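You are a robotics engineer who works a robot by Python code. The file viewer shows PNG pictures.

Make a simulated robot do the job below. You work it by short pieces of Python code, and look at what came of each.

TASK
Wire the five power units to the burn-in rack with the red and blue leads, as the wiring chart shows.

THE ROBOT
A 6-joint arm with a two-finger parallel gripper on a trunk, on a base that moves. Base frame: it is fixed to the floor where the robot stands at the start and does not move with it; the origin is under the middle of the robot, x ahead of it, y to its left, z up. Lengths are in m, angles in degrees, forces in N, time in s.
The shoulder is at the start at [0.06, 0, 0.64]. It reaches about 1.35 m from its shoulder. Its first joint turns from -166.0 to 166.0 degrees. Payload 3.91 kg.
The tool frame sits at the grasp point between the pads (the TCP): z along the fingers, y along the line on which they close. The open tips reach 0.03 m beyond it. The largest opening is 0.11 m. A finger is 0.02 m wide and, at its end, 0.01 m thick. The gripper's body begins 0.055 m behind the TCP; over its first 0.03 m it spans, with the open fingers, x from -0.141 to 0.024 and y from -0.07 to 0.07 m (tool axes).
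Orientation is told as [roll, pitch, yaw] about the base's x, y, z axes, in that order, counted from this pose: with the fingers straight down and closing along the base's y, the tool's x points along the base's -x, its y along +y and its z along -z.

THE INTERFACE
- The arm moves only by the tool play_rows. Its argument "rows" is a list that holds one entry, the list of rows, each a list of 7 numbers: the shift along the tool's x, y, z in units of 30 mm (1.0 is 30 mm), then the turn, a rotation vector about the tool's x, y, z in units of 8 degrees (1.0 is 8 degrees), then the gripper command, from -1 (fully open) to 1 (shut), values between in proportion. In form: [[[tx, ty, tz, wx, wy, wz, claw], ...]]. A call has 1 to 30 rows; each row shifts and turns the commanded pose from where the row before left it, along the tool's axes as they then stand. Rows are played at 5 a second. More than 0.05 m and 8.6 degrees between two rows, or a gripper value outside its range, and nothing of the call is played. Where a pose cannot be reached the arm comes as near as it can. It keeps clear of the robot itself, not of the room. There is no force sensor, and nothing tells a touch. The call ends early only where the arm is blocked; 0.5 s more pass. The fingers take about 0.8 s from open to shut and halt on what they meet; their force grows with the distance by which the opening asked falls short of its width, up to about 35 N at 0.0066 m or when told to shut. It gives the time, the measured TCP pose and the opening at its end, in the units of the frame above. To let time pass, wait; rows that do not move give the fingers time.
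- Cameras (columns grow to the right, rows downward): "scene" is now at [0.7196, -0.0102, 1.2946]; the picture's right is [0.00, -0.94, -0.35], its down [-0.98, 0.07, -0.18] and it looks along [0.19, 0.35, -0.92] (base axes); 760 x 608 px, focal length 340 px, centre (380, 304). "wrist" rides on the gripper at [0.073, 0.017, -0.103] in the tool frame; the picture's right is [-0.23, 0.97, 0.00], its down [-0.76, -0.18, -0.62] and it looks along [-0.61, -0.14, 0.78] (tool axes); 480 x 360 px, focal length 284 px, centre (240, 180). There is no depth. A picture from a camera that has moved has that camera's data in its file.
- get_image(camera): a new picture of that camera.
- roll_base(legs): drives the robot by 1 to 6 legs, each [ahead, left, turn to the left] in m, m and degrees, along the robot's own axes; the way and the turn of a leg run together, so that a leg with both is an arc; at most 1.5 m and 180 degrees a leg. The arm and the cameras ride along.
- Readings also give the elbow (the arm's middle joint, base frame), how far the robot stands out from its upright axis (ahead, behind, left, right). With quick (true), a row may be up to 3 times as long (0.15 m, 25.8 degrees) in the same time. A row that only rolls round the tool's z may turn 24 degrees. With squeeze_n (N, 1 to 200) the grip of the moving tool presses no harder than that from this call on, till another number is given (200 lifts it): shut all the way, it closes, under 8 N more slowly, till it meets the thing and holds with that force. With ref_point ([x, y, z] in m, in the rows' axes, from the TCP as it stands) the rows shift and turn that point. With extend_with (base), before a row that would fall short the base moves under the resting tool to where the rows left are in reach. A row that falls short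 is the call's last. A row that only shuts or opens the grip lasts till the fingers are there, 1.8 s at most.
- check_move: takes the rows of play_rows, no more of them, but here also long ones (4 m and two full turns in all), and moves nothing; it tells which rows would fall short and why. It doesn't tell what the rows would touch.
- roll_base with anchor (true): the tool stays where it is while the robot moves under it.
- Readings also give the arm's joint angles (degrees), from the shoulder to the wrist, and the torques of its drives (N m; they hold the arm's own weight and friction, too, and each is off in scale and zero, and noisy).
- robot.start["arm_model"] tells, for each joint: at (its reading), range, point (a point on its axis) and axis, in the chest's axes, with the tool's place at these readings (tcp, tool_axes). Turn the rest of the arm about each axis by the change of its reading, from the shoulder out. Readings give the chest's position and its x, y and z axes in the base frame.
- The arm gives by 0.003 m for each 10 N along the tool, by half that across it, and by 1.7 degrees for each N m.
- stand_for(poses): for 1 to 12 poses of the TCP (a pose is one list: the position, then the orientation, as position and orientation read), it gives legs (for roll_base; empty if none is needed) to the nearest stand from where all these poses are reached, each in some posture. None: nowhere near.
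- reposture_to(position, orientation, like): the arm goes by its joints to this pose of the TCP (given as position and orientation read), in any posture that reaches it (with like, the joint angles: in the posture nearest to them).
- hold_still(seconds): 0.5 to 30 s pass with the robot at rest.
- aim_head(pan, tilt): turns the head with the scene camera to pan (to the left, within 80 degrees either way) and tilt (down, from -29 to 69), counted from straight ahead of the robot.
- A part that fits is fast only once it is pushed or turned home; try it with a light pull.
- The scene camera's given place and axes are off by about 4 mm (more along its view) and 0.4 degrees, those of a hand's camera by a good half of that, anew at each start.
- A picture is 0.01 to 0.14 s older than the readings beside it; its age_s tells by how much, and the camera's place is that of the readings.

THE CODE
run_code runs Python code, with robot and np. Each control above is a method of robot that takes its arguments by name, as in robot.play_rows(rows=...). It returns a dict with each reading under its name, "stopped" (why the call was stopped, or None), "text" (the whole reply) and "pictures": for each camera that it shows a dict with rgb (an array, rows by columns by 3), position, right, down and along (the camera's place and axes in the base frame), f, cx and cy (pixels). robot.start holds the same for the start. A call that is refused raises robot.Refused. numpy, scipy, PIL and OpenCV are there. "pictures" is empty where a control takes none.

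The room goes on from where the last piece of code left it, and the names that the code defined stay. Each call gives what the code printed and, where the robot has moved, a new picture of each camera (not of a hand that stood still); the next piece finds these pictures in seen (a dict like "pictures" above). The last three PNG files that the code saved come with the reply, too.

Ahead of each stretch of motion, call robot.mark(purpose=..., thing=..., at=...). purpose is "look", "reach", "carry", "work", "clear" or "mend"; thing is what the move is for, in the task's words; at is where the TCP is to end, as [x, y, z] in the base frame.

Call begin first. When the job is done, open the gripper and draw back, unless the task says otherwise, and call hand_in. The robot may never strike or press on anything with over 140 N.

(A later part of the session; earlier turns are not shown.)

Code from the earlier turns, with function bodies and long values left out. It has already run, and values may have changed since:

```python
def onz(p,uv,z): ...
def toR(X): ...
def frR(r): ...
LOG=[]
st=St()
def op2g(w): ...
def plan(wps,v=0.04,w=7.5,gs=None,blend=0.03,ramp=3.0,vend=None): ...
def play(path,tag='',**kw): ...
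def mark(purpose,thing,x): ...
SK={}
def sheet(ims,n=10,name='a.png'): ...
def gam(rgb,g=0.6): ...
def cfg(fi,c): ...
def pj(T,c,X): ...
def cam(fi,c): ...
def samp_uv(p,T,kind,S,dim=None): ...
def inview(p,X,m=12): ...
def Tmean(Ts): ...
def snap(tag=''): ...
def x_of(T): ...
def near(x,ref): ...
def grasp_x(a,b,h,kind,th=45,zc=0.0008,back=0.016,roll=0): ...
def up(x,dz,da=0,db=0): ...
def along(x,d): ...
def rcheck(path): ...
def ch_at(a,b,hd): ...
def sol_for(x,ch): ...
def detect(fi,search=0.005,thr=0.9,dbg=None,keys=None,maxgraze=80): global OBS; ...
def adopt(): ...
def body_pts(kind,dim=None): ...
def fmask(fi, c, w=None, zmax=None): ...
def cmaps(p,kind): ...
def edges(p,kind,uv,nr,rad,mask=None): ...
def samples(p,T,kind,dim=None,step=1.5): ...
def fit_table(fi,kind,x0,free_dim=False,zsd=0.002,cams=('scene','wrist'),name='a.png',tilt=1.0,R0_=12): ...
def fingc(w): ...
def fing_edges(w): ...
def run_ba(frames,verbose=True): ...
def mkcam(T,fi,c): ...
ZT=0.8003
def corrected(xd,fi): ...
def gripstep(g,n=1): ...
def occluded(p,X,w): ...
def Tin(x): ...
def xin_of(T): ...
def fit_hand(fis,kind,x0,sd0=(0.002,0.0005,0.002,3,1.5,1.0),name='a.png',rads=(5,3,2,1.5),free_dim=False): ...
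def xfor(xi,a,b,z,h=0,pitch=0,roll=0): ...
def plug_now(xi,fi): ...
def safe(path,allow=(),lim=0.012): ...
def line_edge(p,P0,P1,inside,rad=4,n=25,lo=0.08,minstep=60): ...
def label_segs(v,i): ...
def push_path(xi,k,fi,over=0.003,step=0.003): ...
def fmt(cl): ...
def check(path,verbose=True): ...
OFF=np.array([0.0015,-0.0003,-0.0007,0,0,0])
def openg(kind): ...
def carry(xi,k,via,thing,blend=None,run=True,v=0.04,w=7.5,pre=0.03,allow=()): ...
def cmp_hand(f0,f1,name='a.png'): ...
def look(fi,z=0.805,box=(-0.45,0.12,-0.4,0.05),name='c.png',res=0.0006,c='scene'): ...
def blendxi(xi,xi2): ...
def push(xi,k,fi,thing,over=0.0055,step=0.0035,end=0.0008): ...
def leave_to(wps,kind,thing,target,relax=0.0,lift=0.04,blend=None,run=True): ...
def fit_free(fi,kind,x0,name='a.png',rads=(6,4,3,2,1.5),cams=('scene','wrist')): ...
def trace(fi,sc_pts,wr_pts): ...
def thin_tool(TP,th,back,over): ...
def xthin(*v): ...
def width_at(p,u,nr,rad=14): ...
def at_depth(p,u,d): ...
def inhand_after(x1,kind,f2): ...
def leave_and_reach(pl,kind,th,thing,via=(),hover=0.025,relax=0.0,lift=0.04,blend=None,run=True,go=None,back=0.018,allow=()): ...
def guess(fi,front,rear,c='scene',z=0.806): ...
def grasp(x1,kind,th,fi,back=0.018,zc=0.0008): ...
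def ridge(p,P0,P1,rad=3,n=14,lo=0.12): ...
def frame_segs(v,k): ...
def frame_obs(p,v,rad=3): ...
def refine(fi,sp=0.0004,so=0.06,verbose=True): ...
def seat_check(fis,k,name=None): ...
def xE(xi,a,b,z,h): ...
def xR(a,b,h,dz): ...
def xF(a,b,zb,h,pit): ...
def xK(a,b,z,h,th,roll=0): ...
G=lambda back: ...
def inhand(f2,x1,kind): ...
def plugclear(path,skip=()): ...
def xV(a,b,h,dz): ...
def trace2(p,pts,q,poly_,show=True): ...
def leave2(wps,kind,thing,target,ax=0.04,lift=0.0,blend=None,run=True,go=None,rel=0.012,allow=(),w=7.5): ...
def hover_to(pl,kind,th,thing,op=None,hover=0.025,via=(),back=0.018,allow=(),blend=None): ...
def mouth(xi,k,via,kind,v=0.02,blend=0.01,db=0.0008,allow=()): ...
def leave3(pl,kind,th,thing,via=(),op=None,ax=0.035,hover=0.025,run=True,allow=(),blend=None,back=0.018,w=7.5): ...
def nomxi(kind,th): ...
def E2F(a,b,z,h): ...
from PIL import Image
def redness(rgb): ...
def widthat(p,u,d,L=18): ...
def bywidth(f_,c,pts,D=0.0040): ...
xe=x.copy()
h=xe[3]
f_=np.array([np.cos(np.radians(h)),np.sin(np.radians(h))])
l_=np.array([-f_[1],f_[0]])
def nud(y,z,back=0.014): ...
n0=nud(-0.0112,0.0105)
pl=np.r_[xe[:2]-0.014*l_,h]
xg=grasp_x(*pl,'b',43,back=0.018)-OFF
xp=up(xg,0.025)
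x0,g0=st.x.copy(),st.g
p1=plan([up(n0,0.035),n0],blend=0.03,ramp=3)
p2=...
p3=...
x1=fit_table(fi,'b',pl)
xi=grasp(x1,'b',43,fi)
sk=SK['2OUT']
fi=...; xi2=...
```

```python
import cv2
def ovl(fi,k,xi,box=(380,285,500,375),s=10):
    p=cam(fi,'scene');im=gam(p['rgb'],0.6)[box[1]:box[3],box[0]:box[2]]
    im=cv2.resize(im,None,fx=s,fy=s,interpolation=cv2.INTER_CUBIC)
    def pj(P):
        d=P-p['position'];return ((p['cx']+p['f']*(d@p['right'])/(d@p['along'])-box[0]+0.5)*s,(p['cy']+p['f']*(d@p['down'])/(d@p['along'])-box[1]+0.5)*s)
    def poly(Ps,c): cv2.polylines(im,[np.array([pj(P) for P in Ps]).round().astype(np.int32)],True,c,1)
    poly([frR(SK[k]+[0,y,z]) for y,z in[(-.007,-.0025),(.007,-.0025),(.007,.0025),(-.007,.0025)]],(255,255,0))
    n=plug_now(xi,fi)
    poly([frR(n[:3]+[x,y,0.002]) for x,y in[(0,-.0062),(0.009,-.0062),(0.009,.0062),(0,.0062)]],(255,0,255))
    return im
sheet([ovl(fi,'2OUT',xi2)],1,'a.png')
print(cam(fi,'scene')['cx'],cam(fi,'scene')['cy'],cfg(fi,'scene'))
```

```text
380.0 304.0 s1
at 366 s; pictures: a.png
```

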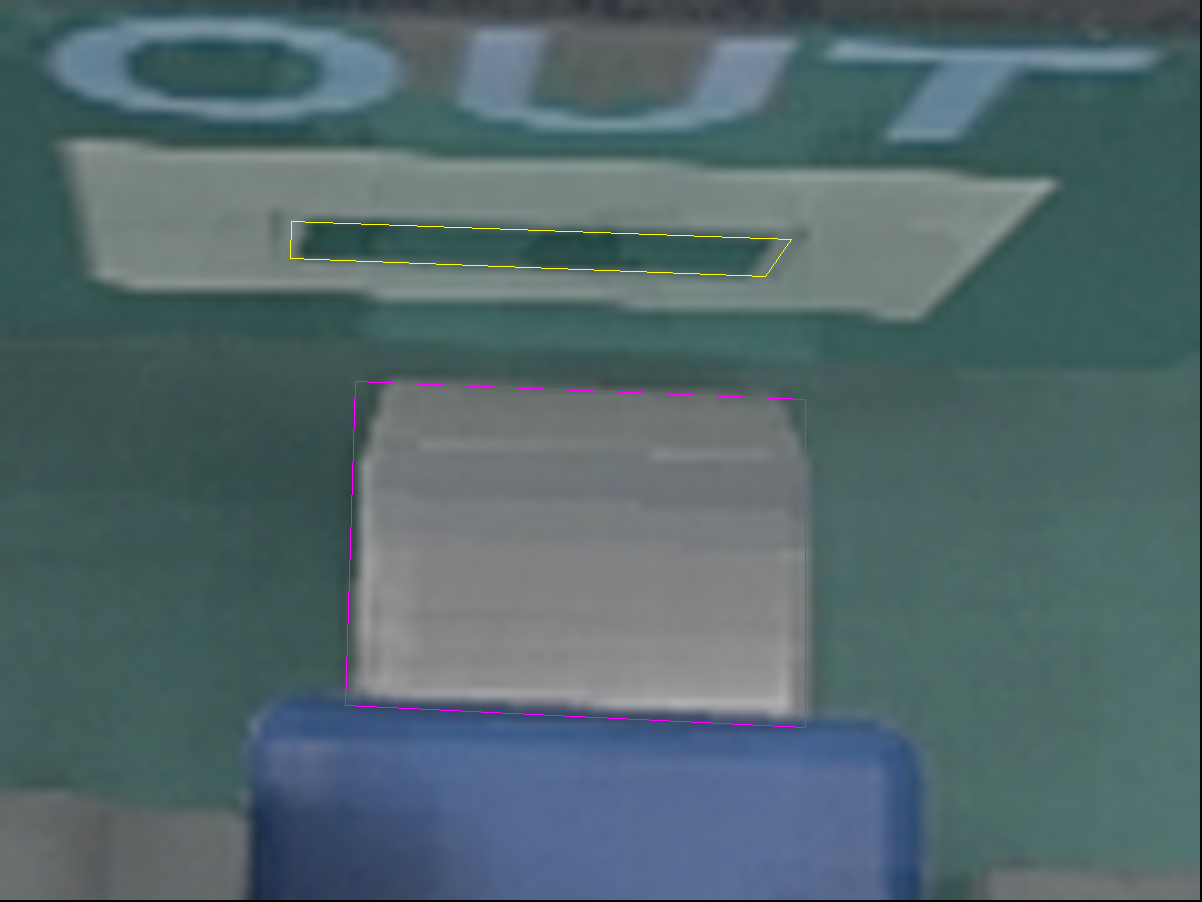

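```python
xb=blendxi(xi,xi2);f=push(xb,'2OUT',fi,"blue plug into unit 2's OUT socket",end=0.0003);cmp_hand(fi,f)
```

```text
rows 10 jm 34.0 dq 1.8 j5min 28 q [-45   7 112 -41  28  57] {'fing-table': 0.0241, 'fing-units': -0.0011}
#147 t=368.2 stop=None err mm(a,b,z) [1.76 0.13 0.49] deg [0.31 0.21 0.02] open 0.0165 tq [0.34, -31.4, -0.51, -21.62, -0.49, -1.19, -0.09]
snap 147 vs cmd [ 1.76 -1.19  0.47] [ 0.27  0.17 -0.07]
refine [] labels 4 frames 0 shift [-0.17 -0.06 -0.29] sd [0.09 0.11 0.17] px - 0.08 vs cmd [ 1.59 -1.24  0.18]
seat [ 0.33  0.26 -0.12] [ 0.  -0.5  0.1]
at 368 s; pictures: scene, wrist, a.png
```

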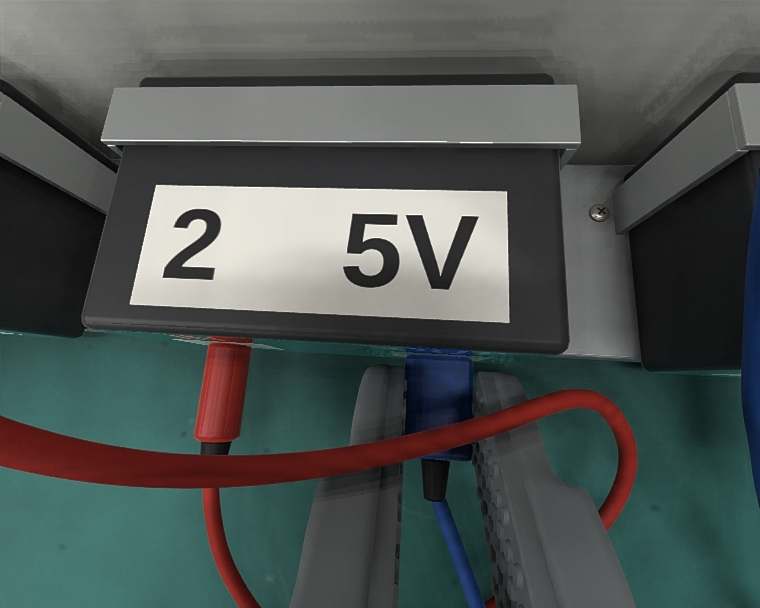

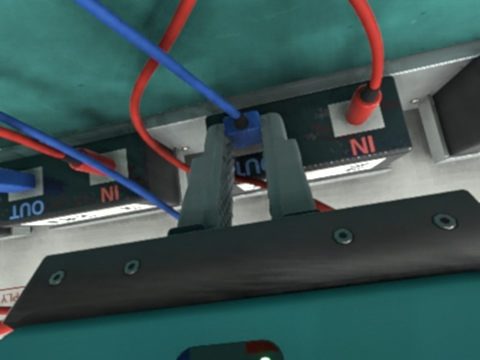

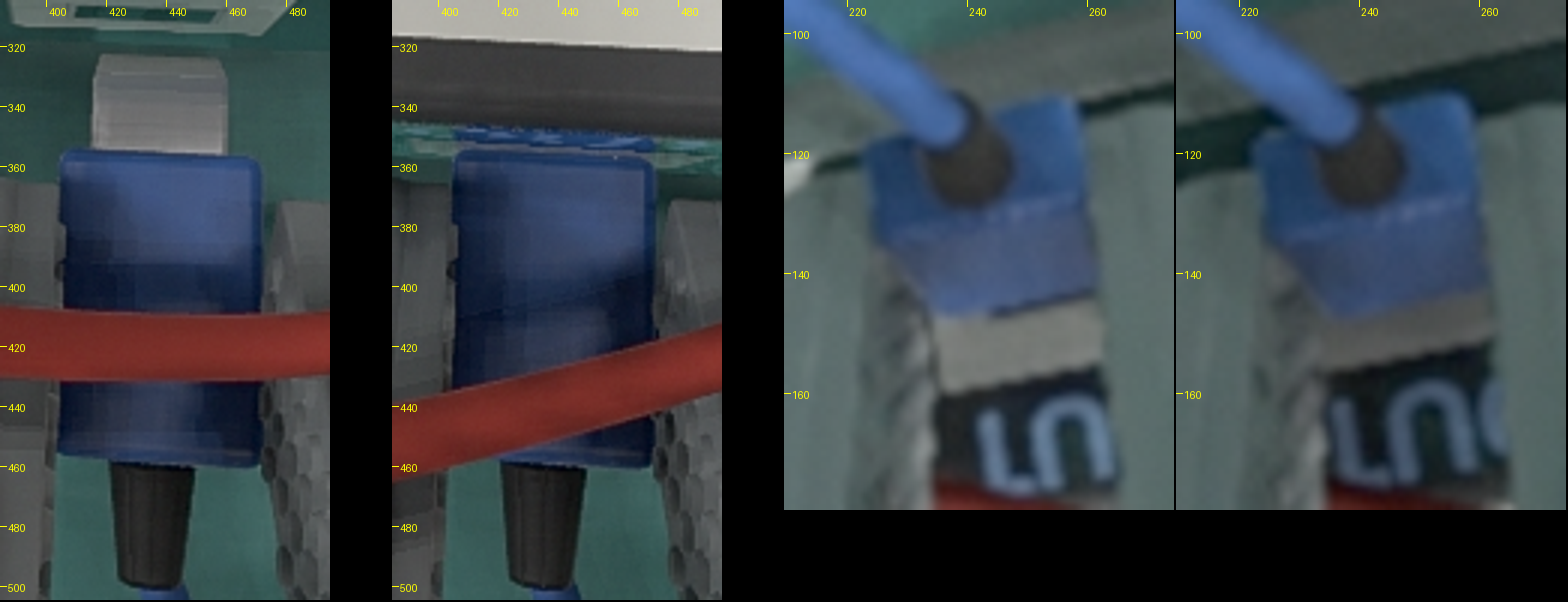

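```python
pl=fit_table(144,'b',guess(144,(219,336),(152,343),z=0.81),R0_=6)[[0,1,3]]
pl2=fit_table(144,'b',guess(144,(227,450),(153,452),z=0.81),R0_=6,name='b.png')[[0,1,3]]
x0=st.x.copy()
via=[x0+np.r_[-0.078,0,0.022,0,0,0],np.r_[-0.16,0.57,0.925,-45,42,0]]
xg=grasp_x(*pl,'b',42,back=0.018)-OFF;xp=up(xg,0.025)
fi=leave2(via+[up(xp,0.025),xp],'b',"a plug of the last blue lead, for unit 1 OUT",xg,ax=0.015,go=op2g(0.030),blend=[0.008,0.015,0.08,0.03])
x1=fit_table(fi,'b',pl)
```

```text
plug a,b,z [-0.2151  0.6102  0.8054] h,pitch,roll [-104.5    0.8    0.8] dim  sd [0.05 0.08 0.12] [0.18 0.39 0.55] e 0.14 [127, 66]
plug a,b,z [-0.2543  0.6187  0.8057] h,pitch,roll [-109.5    0.2   -0.4] dim  sd [0.04 0.09 0.17] [0.14 0.48 0.52] e 0.14 [141, 36]
rows 20 jm 10.2 dq 8.9 j5min 28 q [-63  20  93 -21 103 151] {'fing-units': 0.0082}
{'S2-head': 0.0266, '9V-head': 0.0228}
#148 t=368.8 stop=None err mm(a,b,z) [ 0.87  0.32 -0.11] deg [ 0.24 -0.29 -0.04] open 0.0284 tq [-0.68, -32.56, -0.39, -19.93, -0.51, -0.74, 0.11]
#149 t=373.2 stop=None err mm(a,b,z) [ 1.27  0.88 -0.6 ] deg [-0.25 -0.17  0.23] open 0.0299 tq [0.36, -44.36, -0.37, -18.61, -0.55, 0.8, 0.04]
snap 149 vs cmd [ 1.42  0.48 -0.07] [-0.27 -0.22  0.25]
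plug a,b,z [-0.215   0.6094  0.805 ] h,pitch,roll [-104.1   -0.6   -0.5] dim  sd [0.03 0.04 0.08] [0.12 0.38 0.51] e 0.10 [161, 68]
at 373 s; pictures: scene, wrist, b.png, a.png
```

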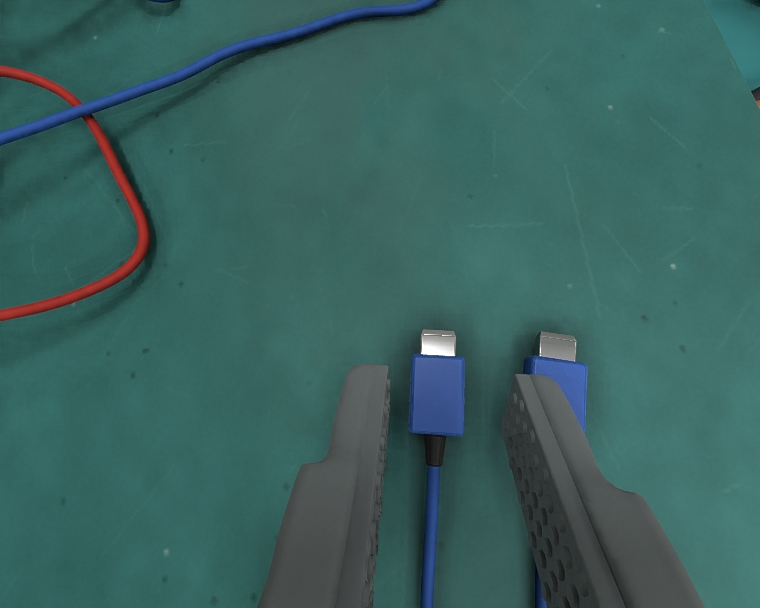

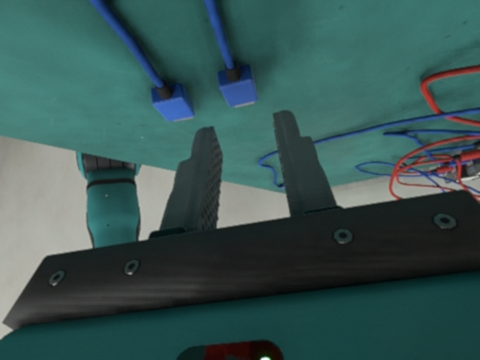

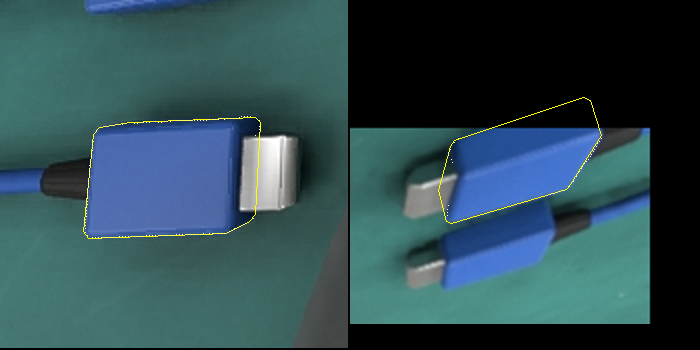

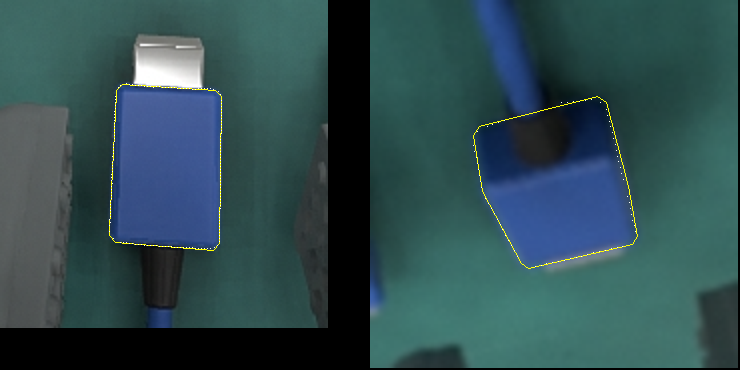

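```python
xi=grasp(x1,'b',42,fi)
mark('carry',"blue lead to unit 1's OUT socket",xfor(xi,*SK['1OUT']))
sk=SK['1OUT']
fi=carry(xi,'1OUT',[(-0.212,0.612,0.842,-99),(-0.15,0.64,0.85,-40),(-0.08,0.66,0.835,-2)],"blue lead to unit 1's OUT socket",blend=[0.025,0.08,0.04,0.02],pre=0.022)
xi2=fit_hand(fi,'b',xi,sd0=(0.002,0.0005,0.002,0.05,1.0,0.2))
print('plug vs socket',np.round((plug_now(xi2,fi)[:3]-sk)*1e3,2),np.round(plug_now(xi2,fi)[3:],1))
sheet([ovl(fi,'1OUT',xi2,s=7)],1,'c.png')
```

```text
rows 6 jm 12.0 dq 0.9 j5min 101 q [-63  21  95 -21 101 151] {'fing-table': 0.0001}
#150 t=374.9 stop=None err mm(a,b,z) [ 2.21 -1.4  -0.41] deg [0.04 0.17 0.11] open 0.017 tq [-0.22, -44.52, -0.23, -18.52, -0.66, 0.8, 0.1]
snap 150 vs cmd [ 1.92 -1.13  0.19] [-0.03  0.15  0.13]
in hand mm [-5.88  0.25 38.1 ] tilt,yaw,roll [41.9  0.6  0.1] sd [0.04 0.04 0.05] [0.05 0.18 0.2 ] e 0.22 [121, 48] 
expected [-5.4  0.  38.1]
rows 20 jm 13.2 dq 8.1 j5min 37 q [-56  13 103 -43  37  68] {'fing-table': 0.0054, 'fing-units': 0.0171}
#151 t=379.3 stop=None err mm(a,b,z) [-0.41 -0.53 -0.9 ] deg [-0.16  0.06 -0.07] open 0.017 tq [0.37, -39.01, -0.05, -20.14, -0.7, -0.48, 0.06]
snap 151 vs cmd [ 0.33 -0.8  -1.08] [-0.01  0.05 -0.04]
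refine ['s1OUT'] labels 4 frames 0 shift [ 0.43  0.22 -0.22] sd [0.06 0.08 0.13] px 0.13 0.12 vs cmd [ 0.76 -0.58 -1.3 ]
plug vs socket [-14.26  -0.31  -0.63] [-0.  -0.1 -0. ] j1dir 1.0
in hand mm [-5.78  0.16 38.03] tilt,yaw,roll [41.9 -0.3  0.1] sd [0.05 0.04 0.06] [0.05 0.13 0.19] e 0.26 [150, 40] 
plug vs socket [-14.38  -0.4   -0.64] [-0.9 -0.1  0. ]
at 379 s; pictures: scene, wrist, b.png, a.png, c.png
```

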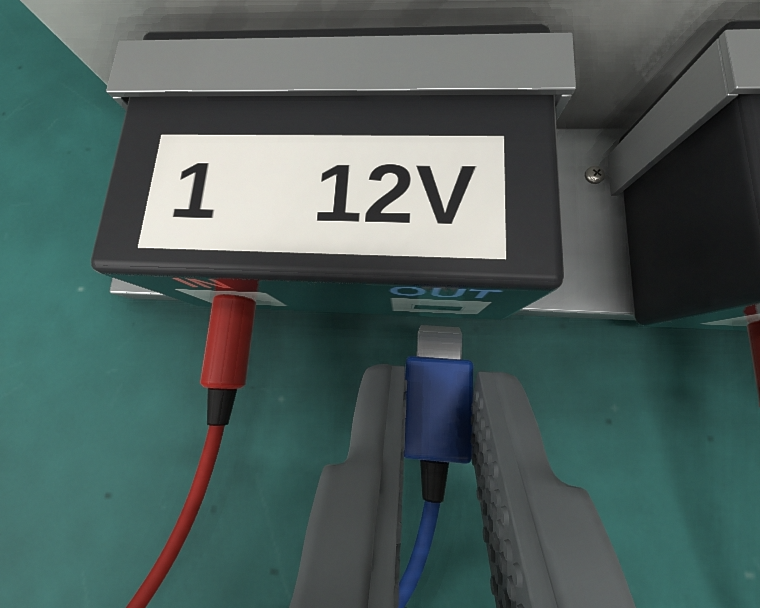

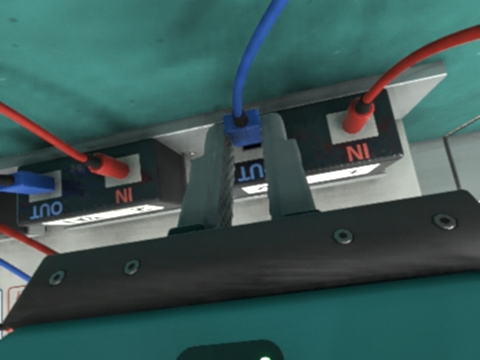

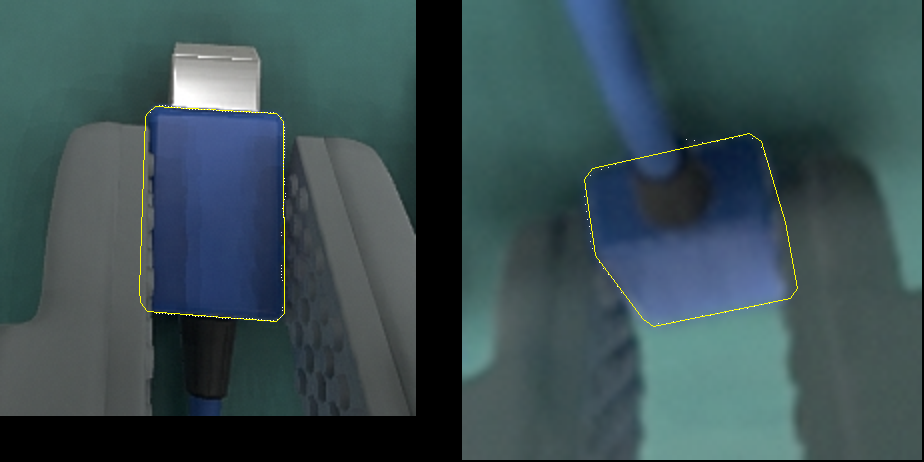

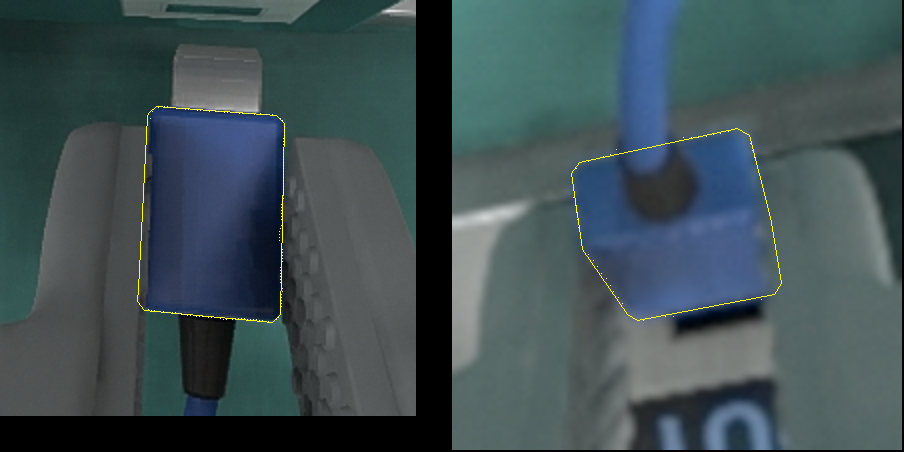

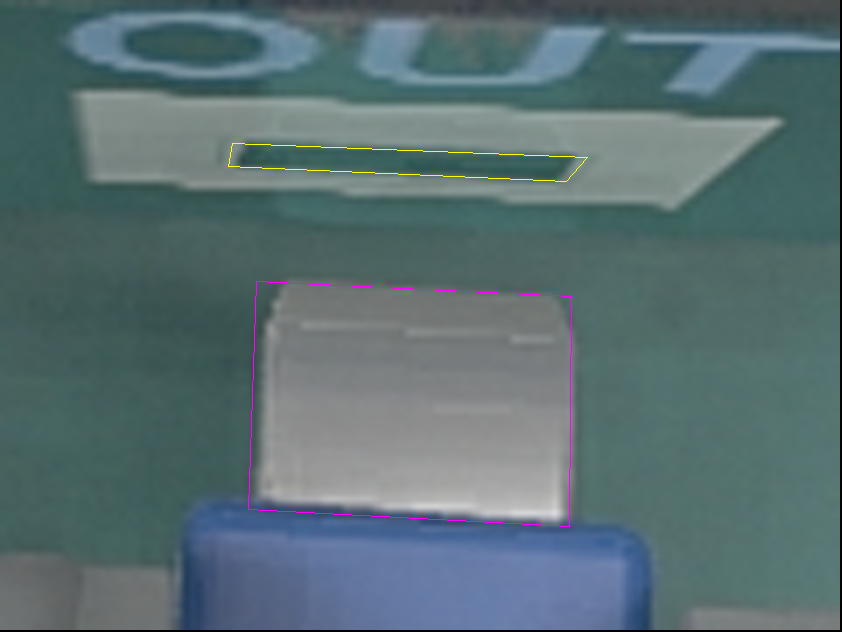

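```python
xb=blendxi(xi,xi2);f=push(xb,'1OUT',fi,"blue plug into unit 1's OUT socket",end=0.0003);cmp_hand(fi,f)
```

```text
rows 10 jm 43.8 dq 1.0 j5min 36 q [-56  14 102 -42  36  66] {'fing-units': -0.0022}
#152 t=381.4 stop=None err mm(a,b,z) [ 0.85 -0.27 -0.51] deg [-0.16  0.32  0.03] open 0.0168 tq [1.55, -42.65, -0.07, -22.6, -0.79, -0.41, -0.13]
snap 152 vs cmd [ 0.76 -0.56 -0.24] [-0.13  0.15  0.08]
refine [] labels 4 frames 0 shift [ 0.33  0.04 -0.03] sd [0.09 0.11 0.16] px - 0.06 vs cmd [ 1.09 -0.52 -0.28]
seat [0.14 0.08 0.98] [ 0.1 -0.1 -0.1]
at 381 s; pictures: scene, wrist, a.png
```

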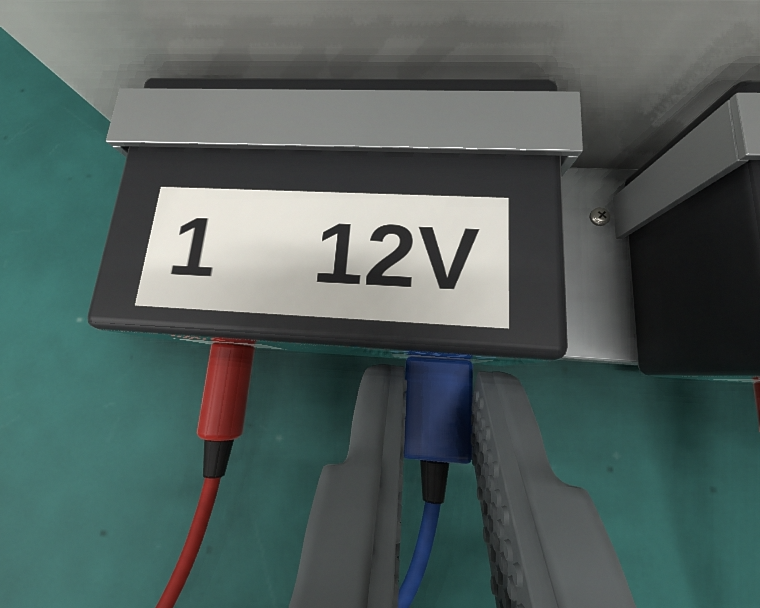

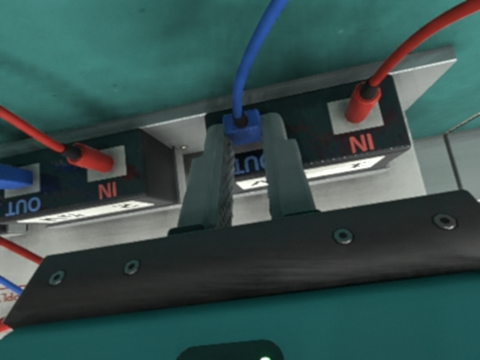

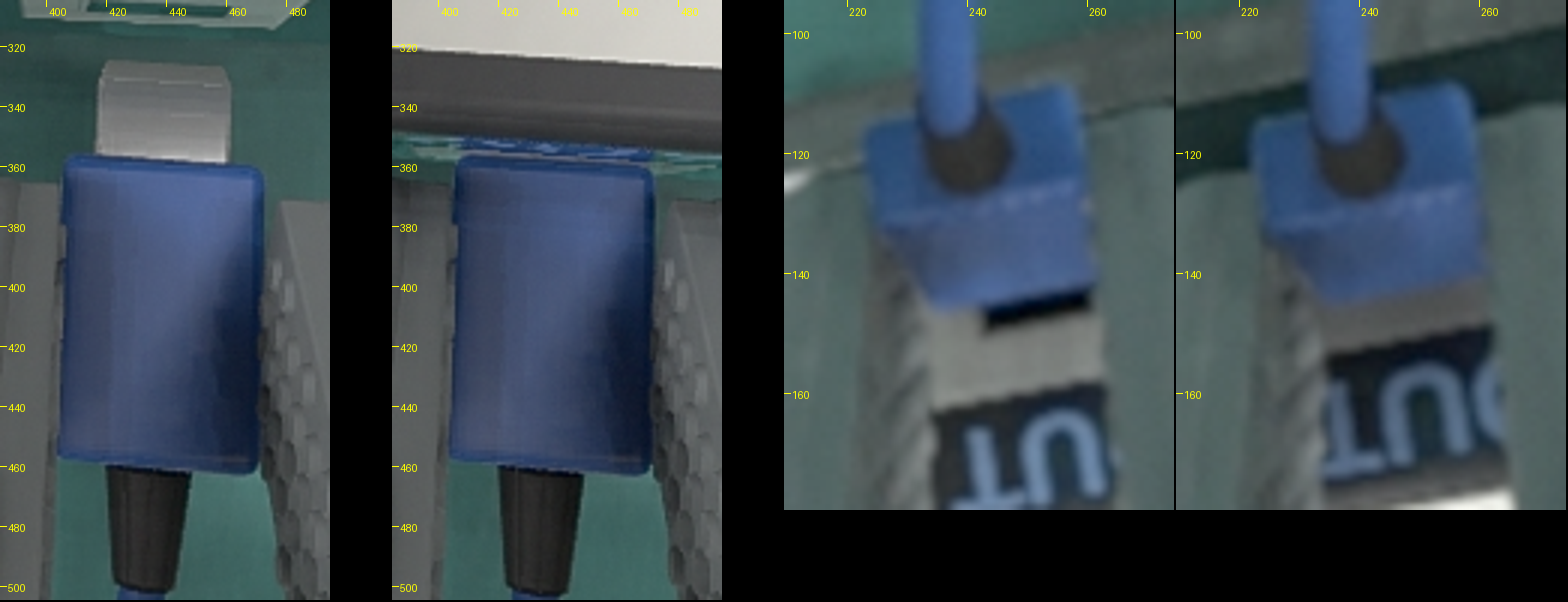

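```python
tg=grasp_x(*pl2,'b',40)
fi=leave2([np.r_[-0.13,0.665,0.935,-18,41,0],np.r_[-0.195,0.675,0.935,-60,40,0]],'b',"the free plug of unit 1's blue lead",tg,ax=0.04,blend=[0.02,0.05])
look(fi,z=0.805,box=(-0.85,-0.4,-0.38,0.02),res=0.0005,name='c.png')
```

```text
rows 12 jm 25.7 dq 8.0 j5min 37 q [-68  14  93 -37  89 116] {'fing-units': 0.0074}
{'S1-head': 0.0268}
#153 t=382.0 stop=None err mm(a,b,z) [ 0.41 -0.02  0.79] deg [-0.23 -0.38  0.16] open 0.0288 tq [-0.95, -39.39, -0.23, -19.92, -0.7, -0.49, 0.06]
#154 t=384.8 stop=None err mm(a,b,z) [ 0.4  -2.55  1.2 ] deg [-0.06 -0.3   0.06] open 0.0329 tq [-0.51, -39.33, -0.53, -20.35, -0.89, 0.36, 0.09]
snap 154 vs cmd [ 0.53 -2.23  0.72] [-0.1  -0.34  0.05]
at 385 s; pictures: scene, wrist, c.png
```

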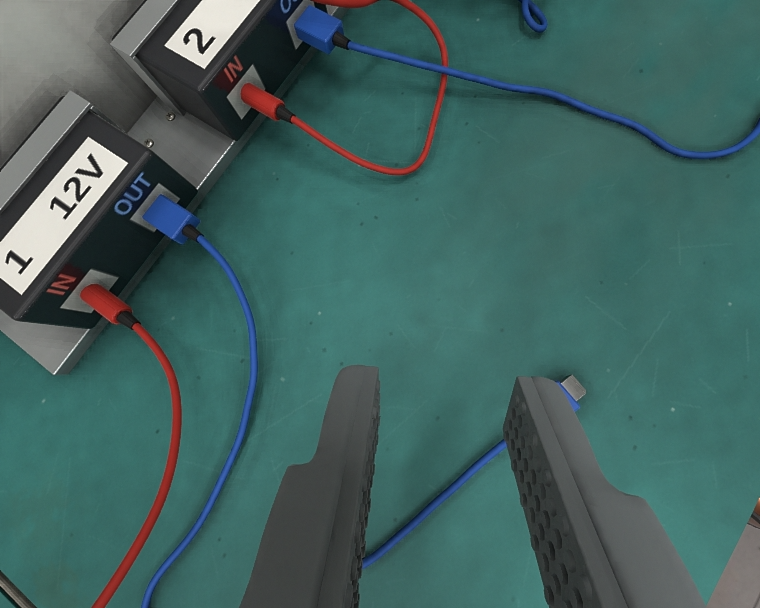

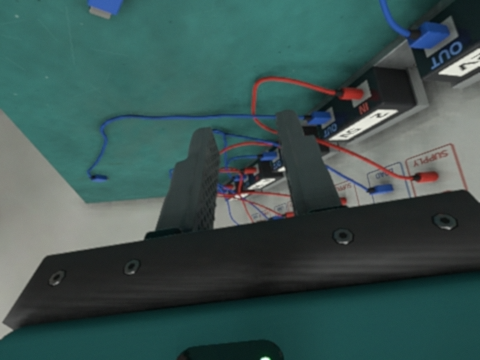

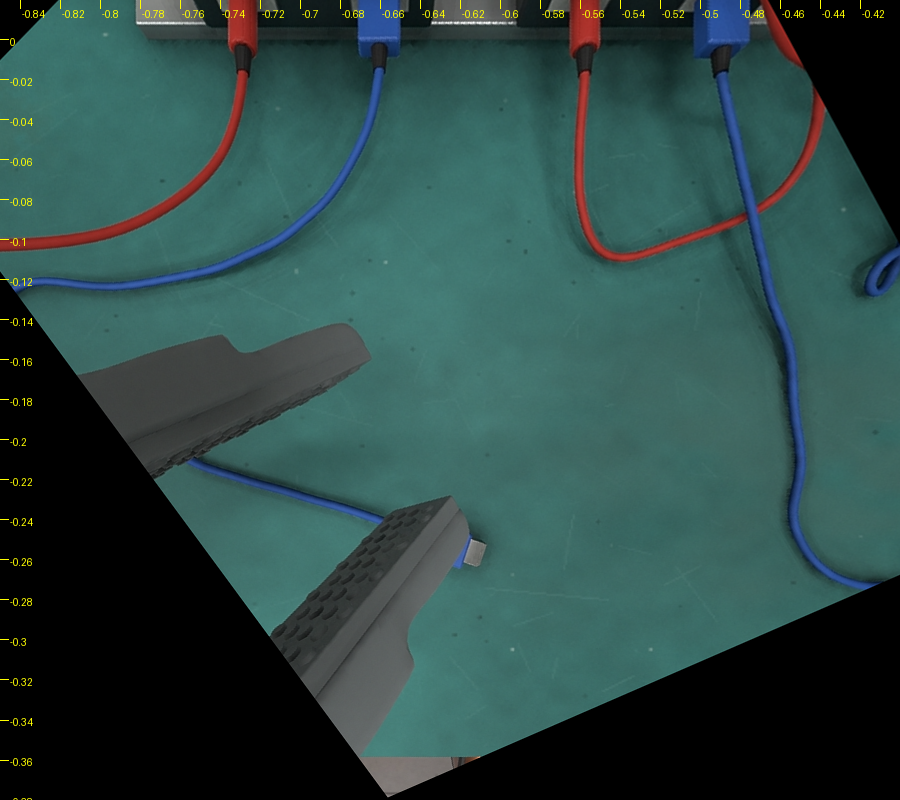

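```python
fi=hover_to(pl2,'b',40,"the free plug of unit 1's blue lead")
x1=fit_table(fi,'b',pl2)
xi=grasp(x1,'b',40,fi)
via=[(-0.258,0.602,0.85,-106),(-0.25,0.45,0.94,-70),(-0.15,0.345,1.02,-15),(-0.04,0.355,0.96,0)]
path=carry(xi,'12V',via,'x',run=False,blend=[0.025,0.1,0.1,0.05,0.02]);print(plugclear(path))
```

```text
rows 10 jm 10.4 dq 6.1 j5min 90 q [-64  18  96 -16 103 157] {}
{}
#155 t=387.2 stop=None err mm(a,b,z) [-1.04 -0.6  -1.73] deg [ 0.05  0.14 -0.1 ] open 0.0329 tq [0.22, -42.15, -0.28, -19.16, -0.39, 0.95, 0.06]
snap 155 vs cmd [-0.7   0.23 -0.97] [ 0.    0.07 -0.08]
plug a,b,z [-0.2545  0.6185  0.8051] h,pitch,roll [-108.7   -0.5   -0. ] dim  sd [0.03 0.04 0.08] [0.12 0.38 0.46] e 0.12 [164, 70]
rows 6 jm 12.2 dq 1.0 j5min 101 q [-64  19  97 -17 101 157] {'fing-table': 0.0012}
#156 t=388.8 stop=None err mm(a,b,z) [-0.56  0.71 -0.33] deg [-0.16 -0.12  0.05] open 0.0168 tq [0.24, -42.55, -0.2, -18.67, -0.52, 0.85, 0.09]
snap 156 vs cmd [ 0.14  0.07 -0.49] [-0.18 -0.11  0.04]
in hand mm [-6.83  0.47 38.77] tilt,yaw,roll [40.1  1.4  0. ] sd [0.04 0.04 0.05] [0.05 0.16 0.19] e 0.20 [125, 48] 
expected [-6.6  0.  38.7]
rows 24 jm 11.9 dq 11.7 j5min 34 q [-30   5 102 -14  35  22] {'head-rack': 0.0243, 'fing-table': 0.0062, 'fing-rack': 0.0176}
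{}
at 389 s; pictures: scene, wrist, a.png, b.png
```

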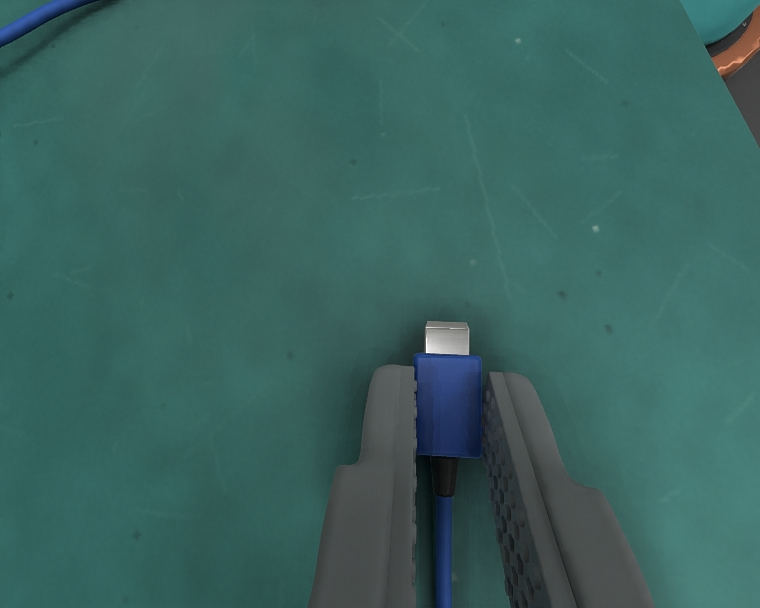

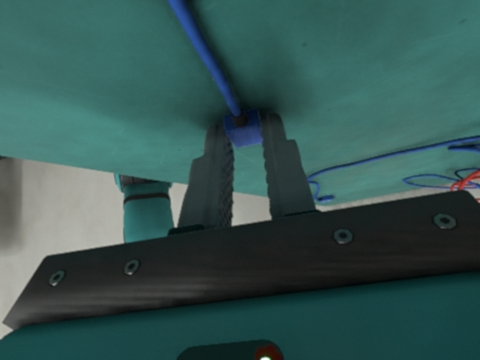

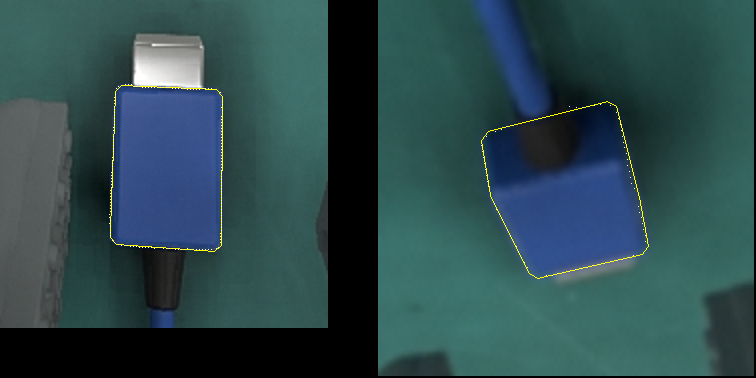

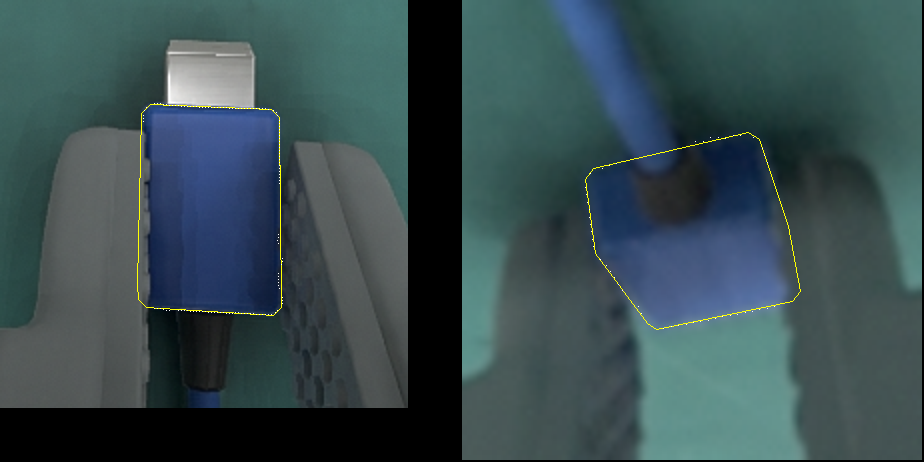

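```python
fi=carry(xi,'12V',via,"unit 1's blue lead to the 12V load socket",blend=[0.025,0.1,0.1,0.05,0.02])
xi2=fit_hand(fi,'b',xi,sd0=(0.002,0.0005,0.002,0.05,1.0,0.2));sk=SK['12V']
print('plug vs socket',np.round((plug_now(xi2,fi)[:3]-sk)*1e3,2),np.round(plug_now(xi2,fi)[3:],1))
sheet([ovl(fi,'12V',xi2,s=7)],1,'c.png')
```

```text
rows 24 jm 11.9 dq 11.7 j5min 34 q [-30   5 102 -14  35  22] {'head-rack': 0.0243, 'fing-table': 0.0062, 'fing-rack': 0.0176}
#157 t=394.1 stop=None err mm(a,b,z) [ 2.64  0.83 -0.76] deg [-0.07  0.01 -0.29] open 0.0167 tq [0.18, -31.71, -0.16, -21.45, -0.28, -1.1, 0.07]
snap 157 vs cmd [ 1.43  0.51 -0.04] [ 0.03 -0.04 -0.18]
refine [] labels 6 frames 12 shift [-0.29  0.34 -0.03] sd [0.13 0.09 0.08] px - 0.1 vs cmd [ 1.14  0.86 -0.07]
plug vs socket [-13.79   1.09   0.72] [-0.1  0.2  0. ] j1dir 1.0
in hand mm [-6.61  0.43 38.78] tilt,yaw,roll [40.1  0.6 -0. ] sd [0.05 0.04 0.06] [0.05 0.13 0.19] e 0.26 [150, 53] 
plug vs socket [-13.95   1.06   0.57] [-1.   0.2  0. ]
at 394 s; pictures: scene, wrist, a.png, c.png
```

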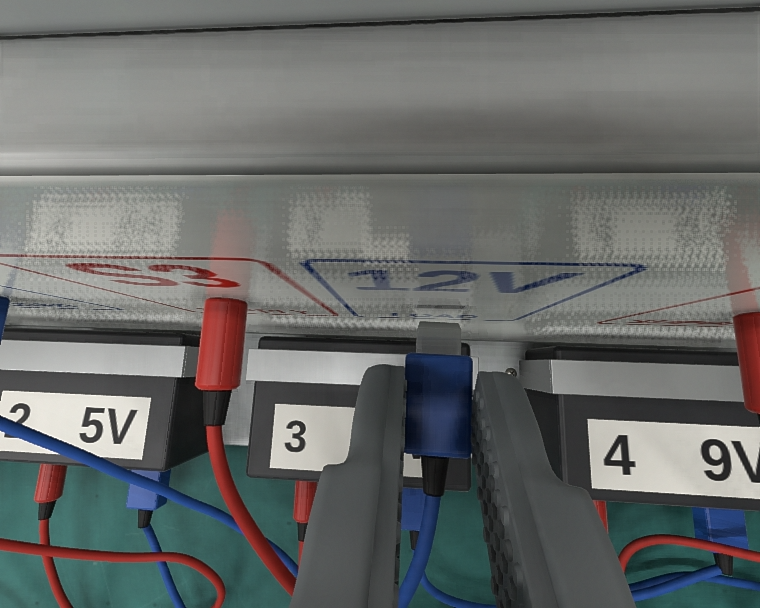

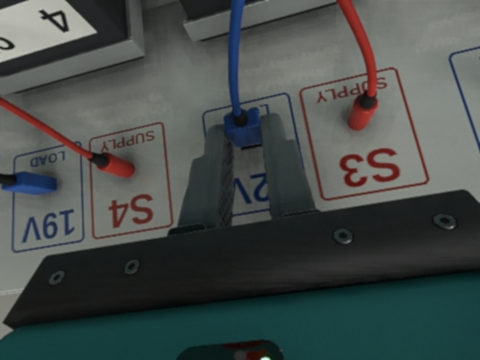

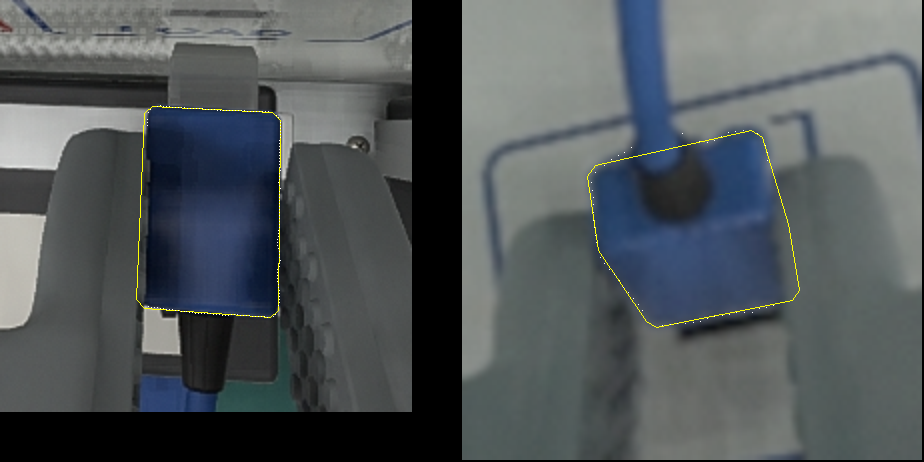

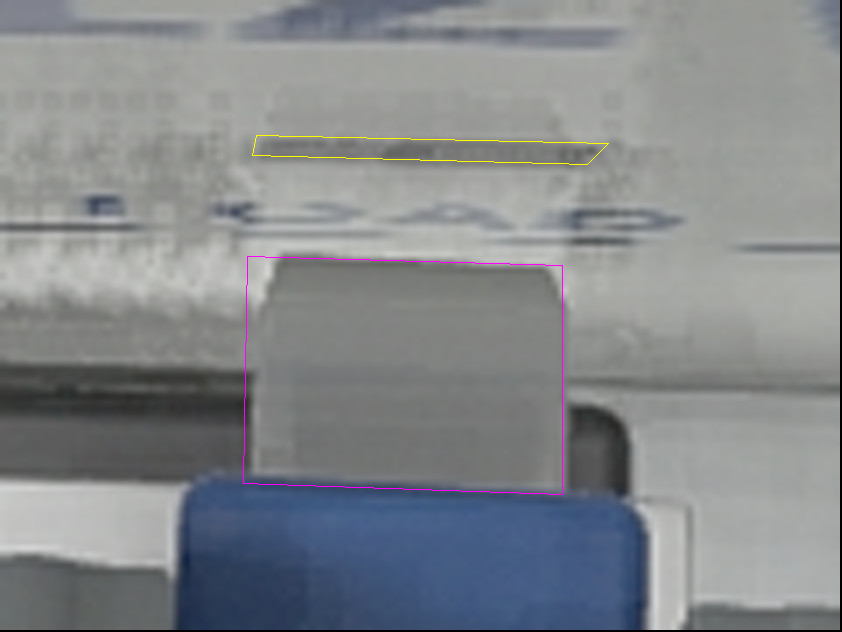

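```python
def ovw(fi,k,box=(215,105,275,165),s=12):
    p=cam(fi,'wrist');im=gam(p['rgb'],0.6)[box[1]:box[3],box[0]:box[2]]
    im=cv2.resize(im,None,fx=s,fy=s,interpolation=cv2.INTER_CUBIC)
    P=np.array([frR(SK[k]+[0,y,z]) for y,z in[(-.007,-.0025),(.007,-.0025),(.007,.0025),(-.007,.0025)]])
    u=(pj(p['T'],'wrist',P)-np.array(box[:2])+0.5)*s
    cv2.polylines(im,[u.round().astype(np.int32)],True,(255,255,0),1);return im
sheet([ovw(fi,'12V'),ovw(151,'1OUT')],2,'a.png')
```

```text
at 394 s; pictures: a.png
```

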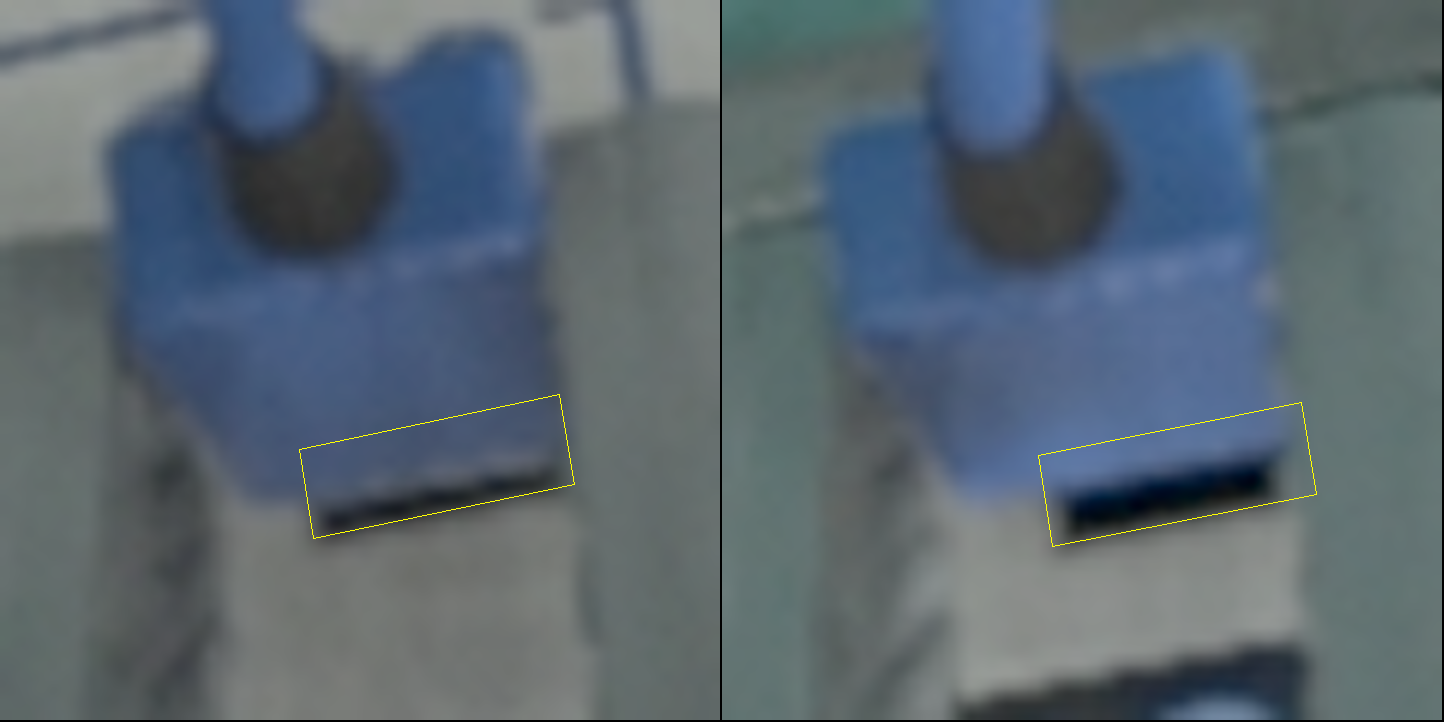

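```python
xb=blendxi(xi,xi2);f=push(xb,'12V',fi,"unit 1's blue plug into the 12V load socket",end=0.0003);cmp_hand(fi,f)
print(toR(onz(cam(154,'wrist'),(98,178),0.805)),toR(onz(cam(156,'wrist'),(325,198),0.805)))
```

```text
rows 10 jm 45.2 dq 3.4 j5min 34 q [-29   6 100 -12  35  18] {'head-rack': 0.0204, 'head-chart': 0.0171, 'head-foot': 0.0174, 'fing-rack': -0.0014}
#158 t=396.3 stop=None err mm(a,b,z) [1.64 0.93 0.42] deg [0.26 0.14 0.19] open 0.0167 tq [3.44, -33.12, -0.3, -22.03, -0.94, -0.6, 0.07]
snap 158 vs cmd [1.28 0.41 0.36] [0.28 0.09 0.11]
refine [] labels 5 frames 12 shift [-0.35  0.1  -0.38] sd [0.12 0.09 0.07] px - 0.08 vs cmd [ 0.93  0.5  -0.02]
seat [-0.15 -0.14 -0.  ] [ 0.2 -0.1  0.2]
[-0.3016  0.1807  0.805 ] [-0.3016  0.1832  0.805 ]
at 396 s; pictures: scene, wrist, a.png
```

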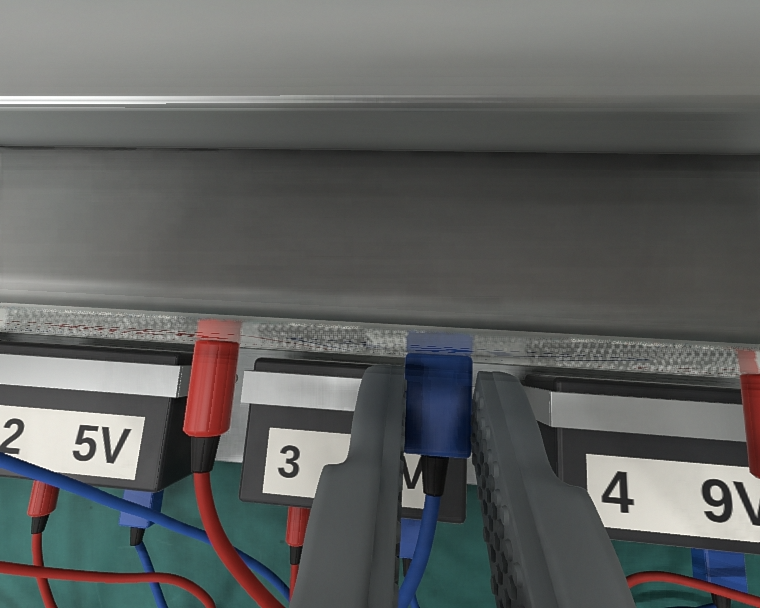

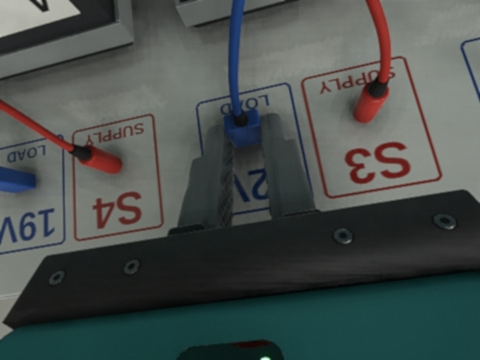

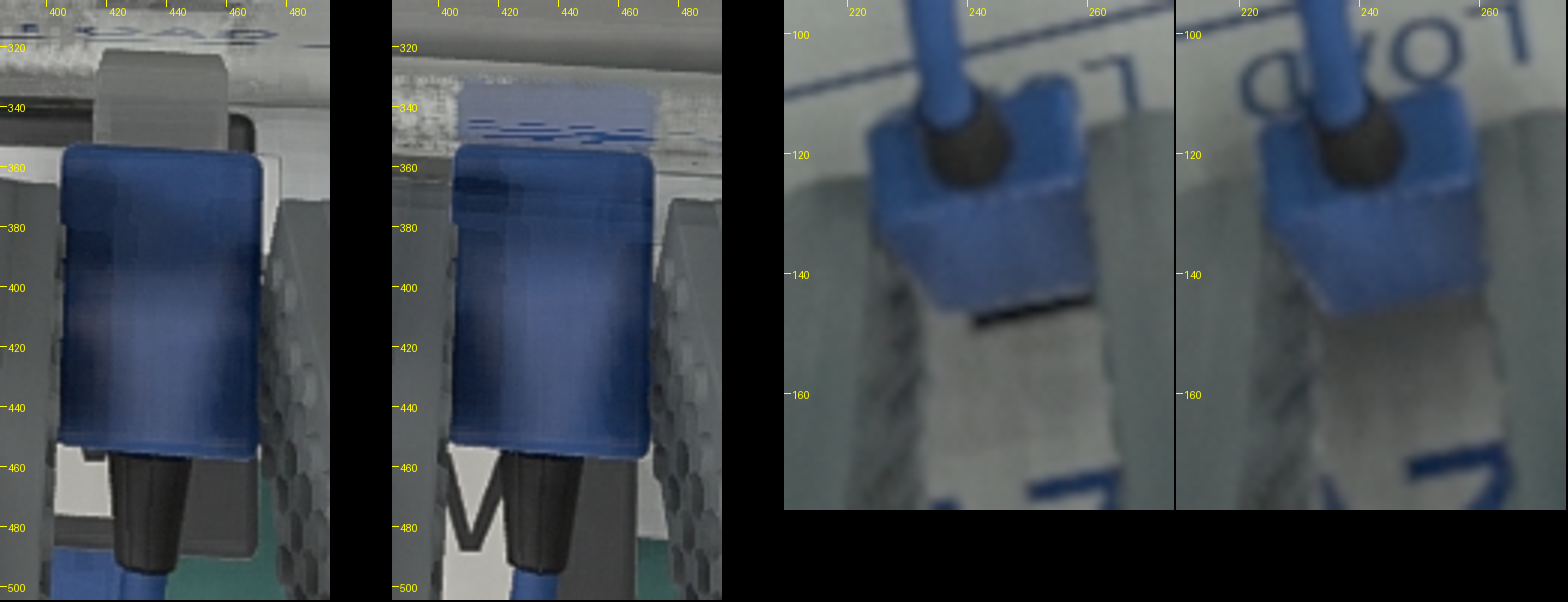

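```python
pl=np.array([-0.293,0.17,-60.]);tg=grasp_x(*pl,'b',40)
fi=leave2([np.r_[-0.07,0.355,1.02,-3,40,0],np.r_[-0.2,0.33,1.02,-22,40,0]],'b',"the free plug of unit 2's blue lead",tg,ax=0.04,blend=[0.02,0.06])
Image.fromarray(gam(LOG[fi]['pics']['scene']['rgb'],0.75)).resize((1520,1216),Image.LANCZOS).save('a.png')
Image.fromarray(gam(LOG[fi]['pics']['wrist']['rgb'],0.75)).resize((1440,1080),Image.LANCZOS).save('b.png')
```

```text
rows 10 jm 31.3 dq 8.6 j5min 35 q [-38 -16 116 -32  53  55] {'head-foot': 0.0234, 'fing-rack': 0.0077}
{}
#159 t=397.0 stop=None err mm(a,b,z) [ 0.84 -1.44  1.02] deg [0.26 0.14 0.19] open 0.0288 tq [-0.62, -32.47, -0.06, -21.11, -0.29, -0.95, 0.08]
#160 t=399.6 stop=None err mm(a,b,z) [-0.7  -1.61 -1.  ] deg [-0.11 -0.28  0.37] open 0.0326 tq [0.2, -9.1, -0.34, -21.65, -0.67, -0.56, 0.05]
snap 160 vs cmd [-0.36 -1.59 -1.01] [-0.11 -0.31  0.31]
at 400 s; pictures: scene, wrist, a.png, b.png
```

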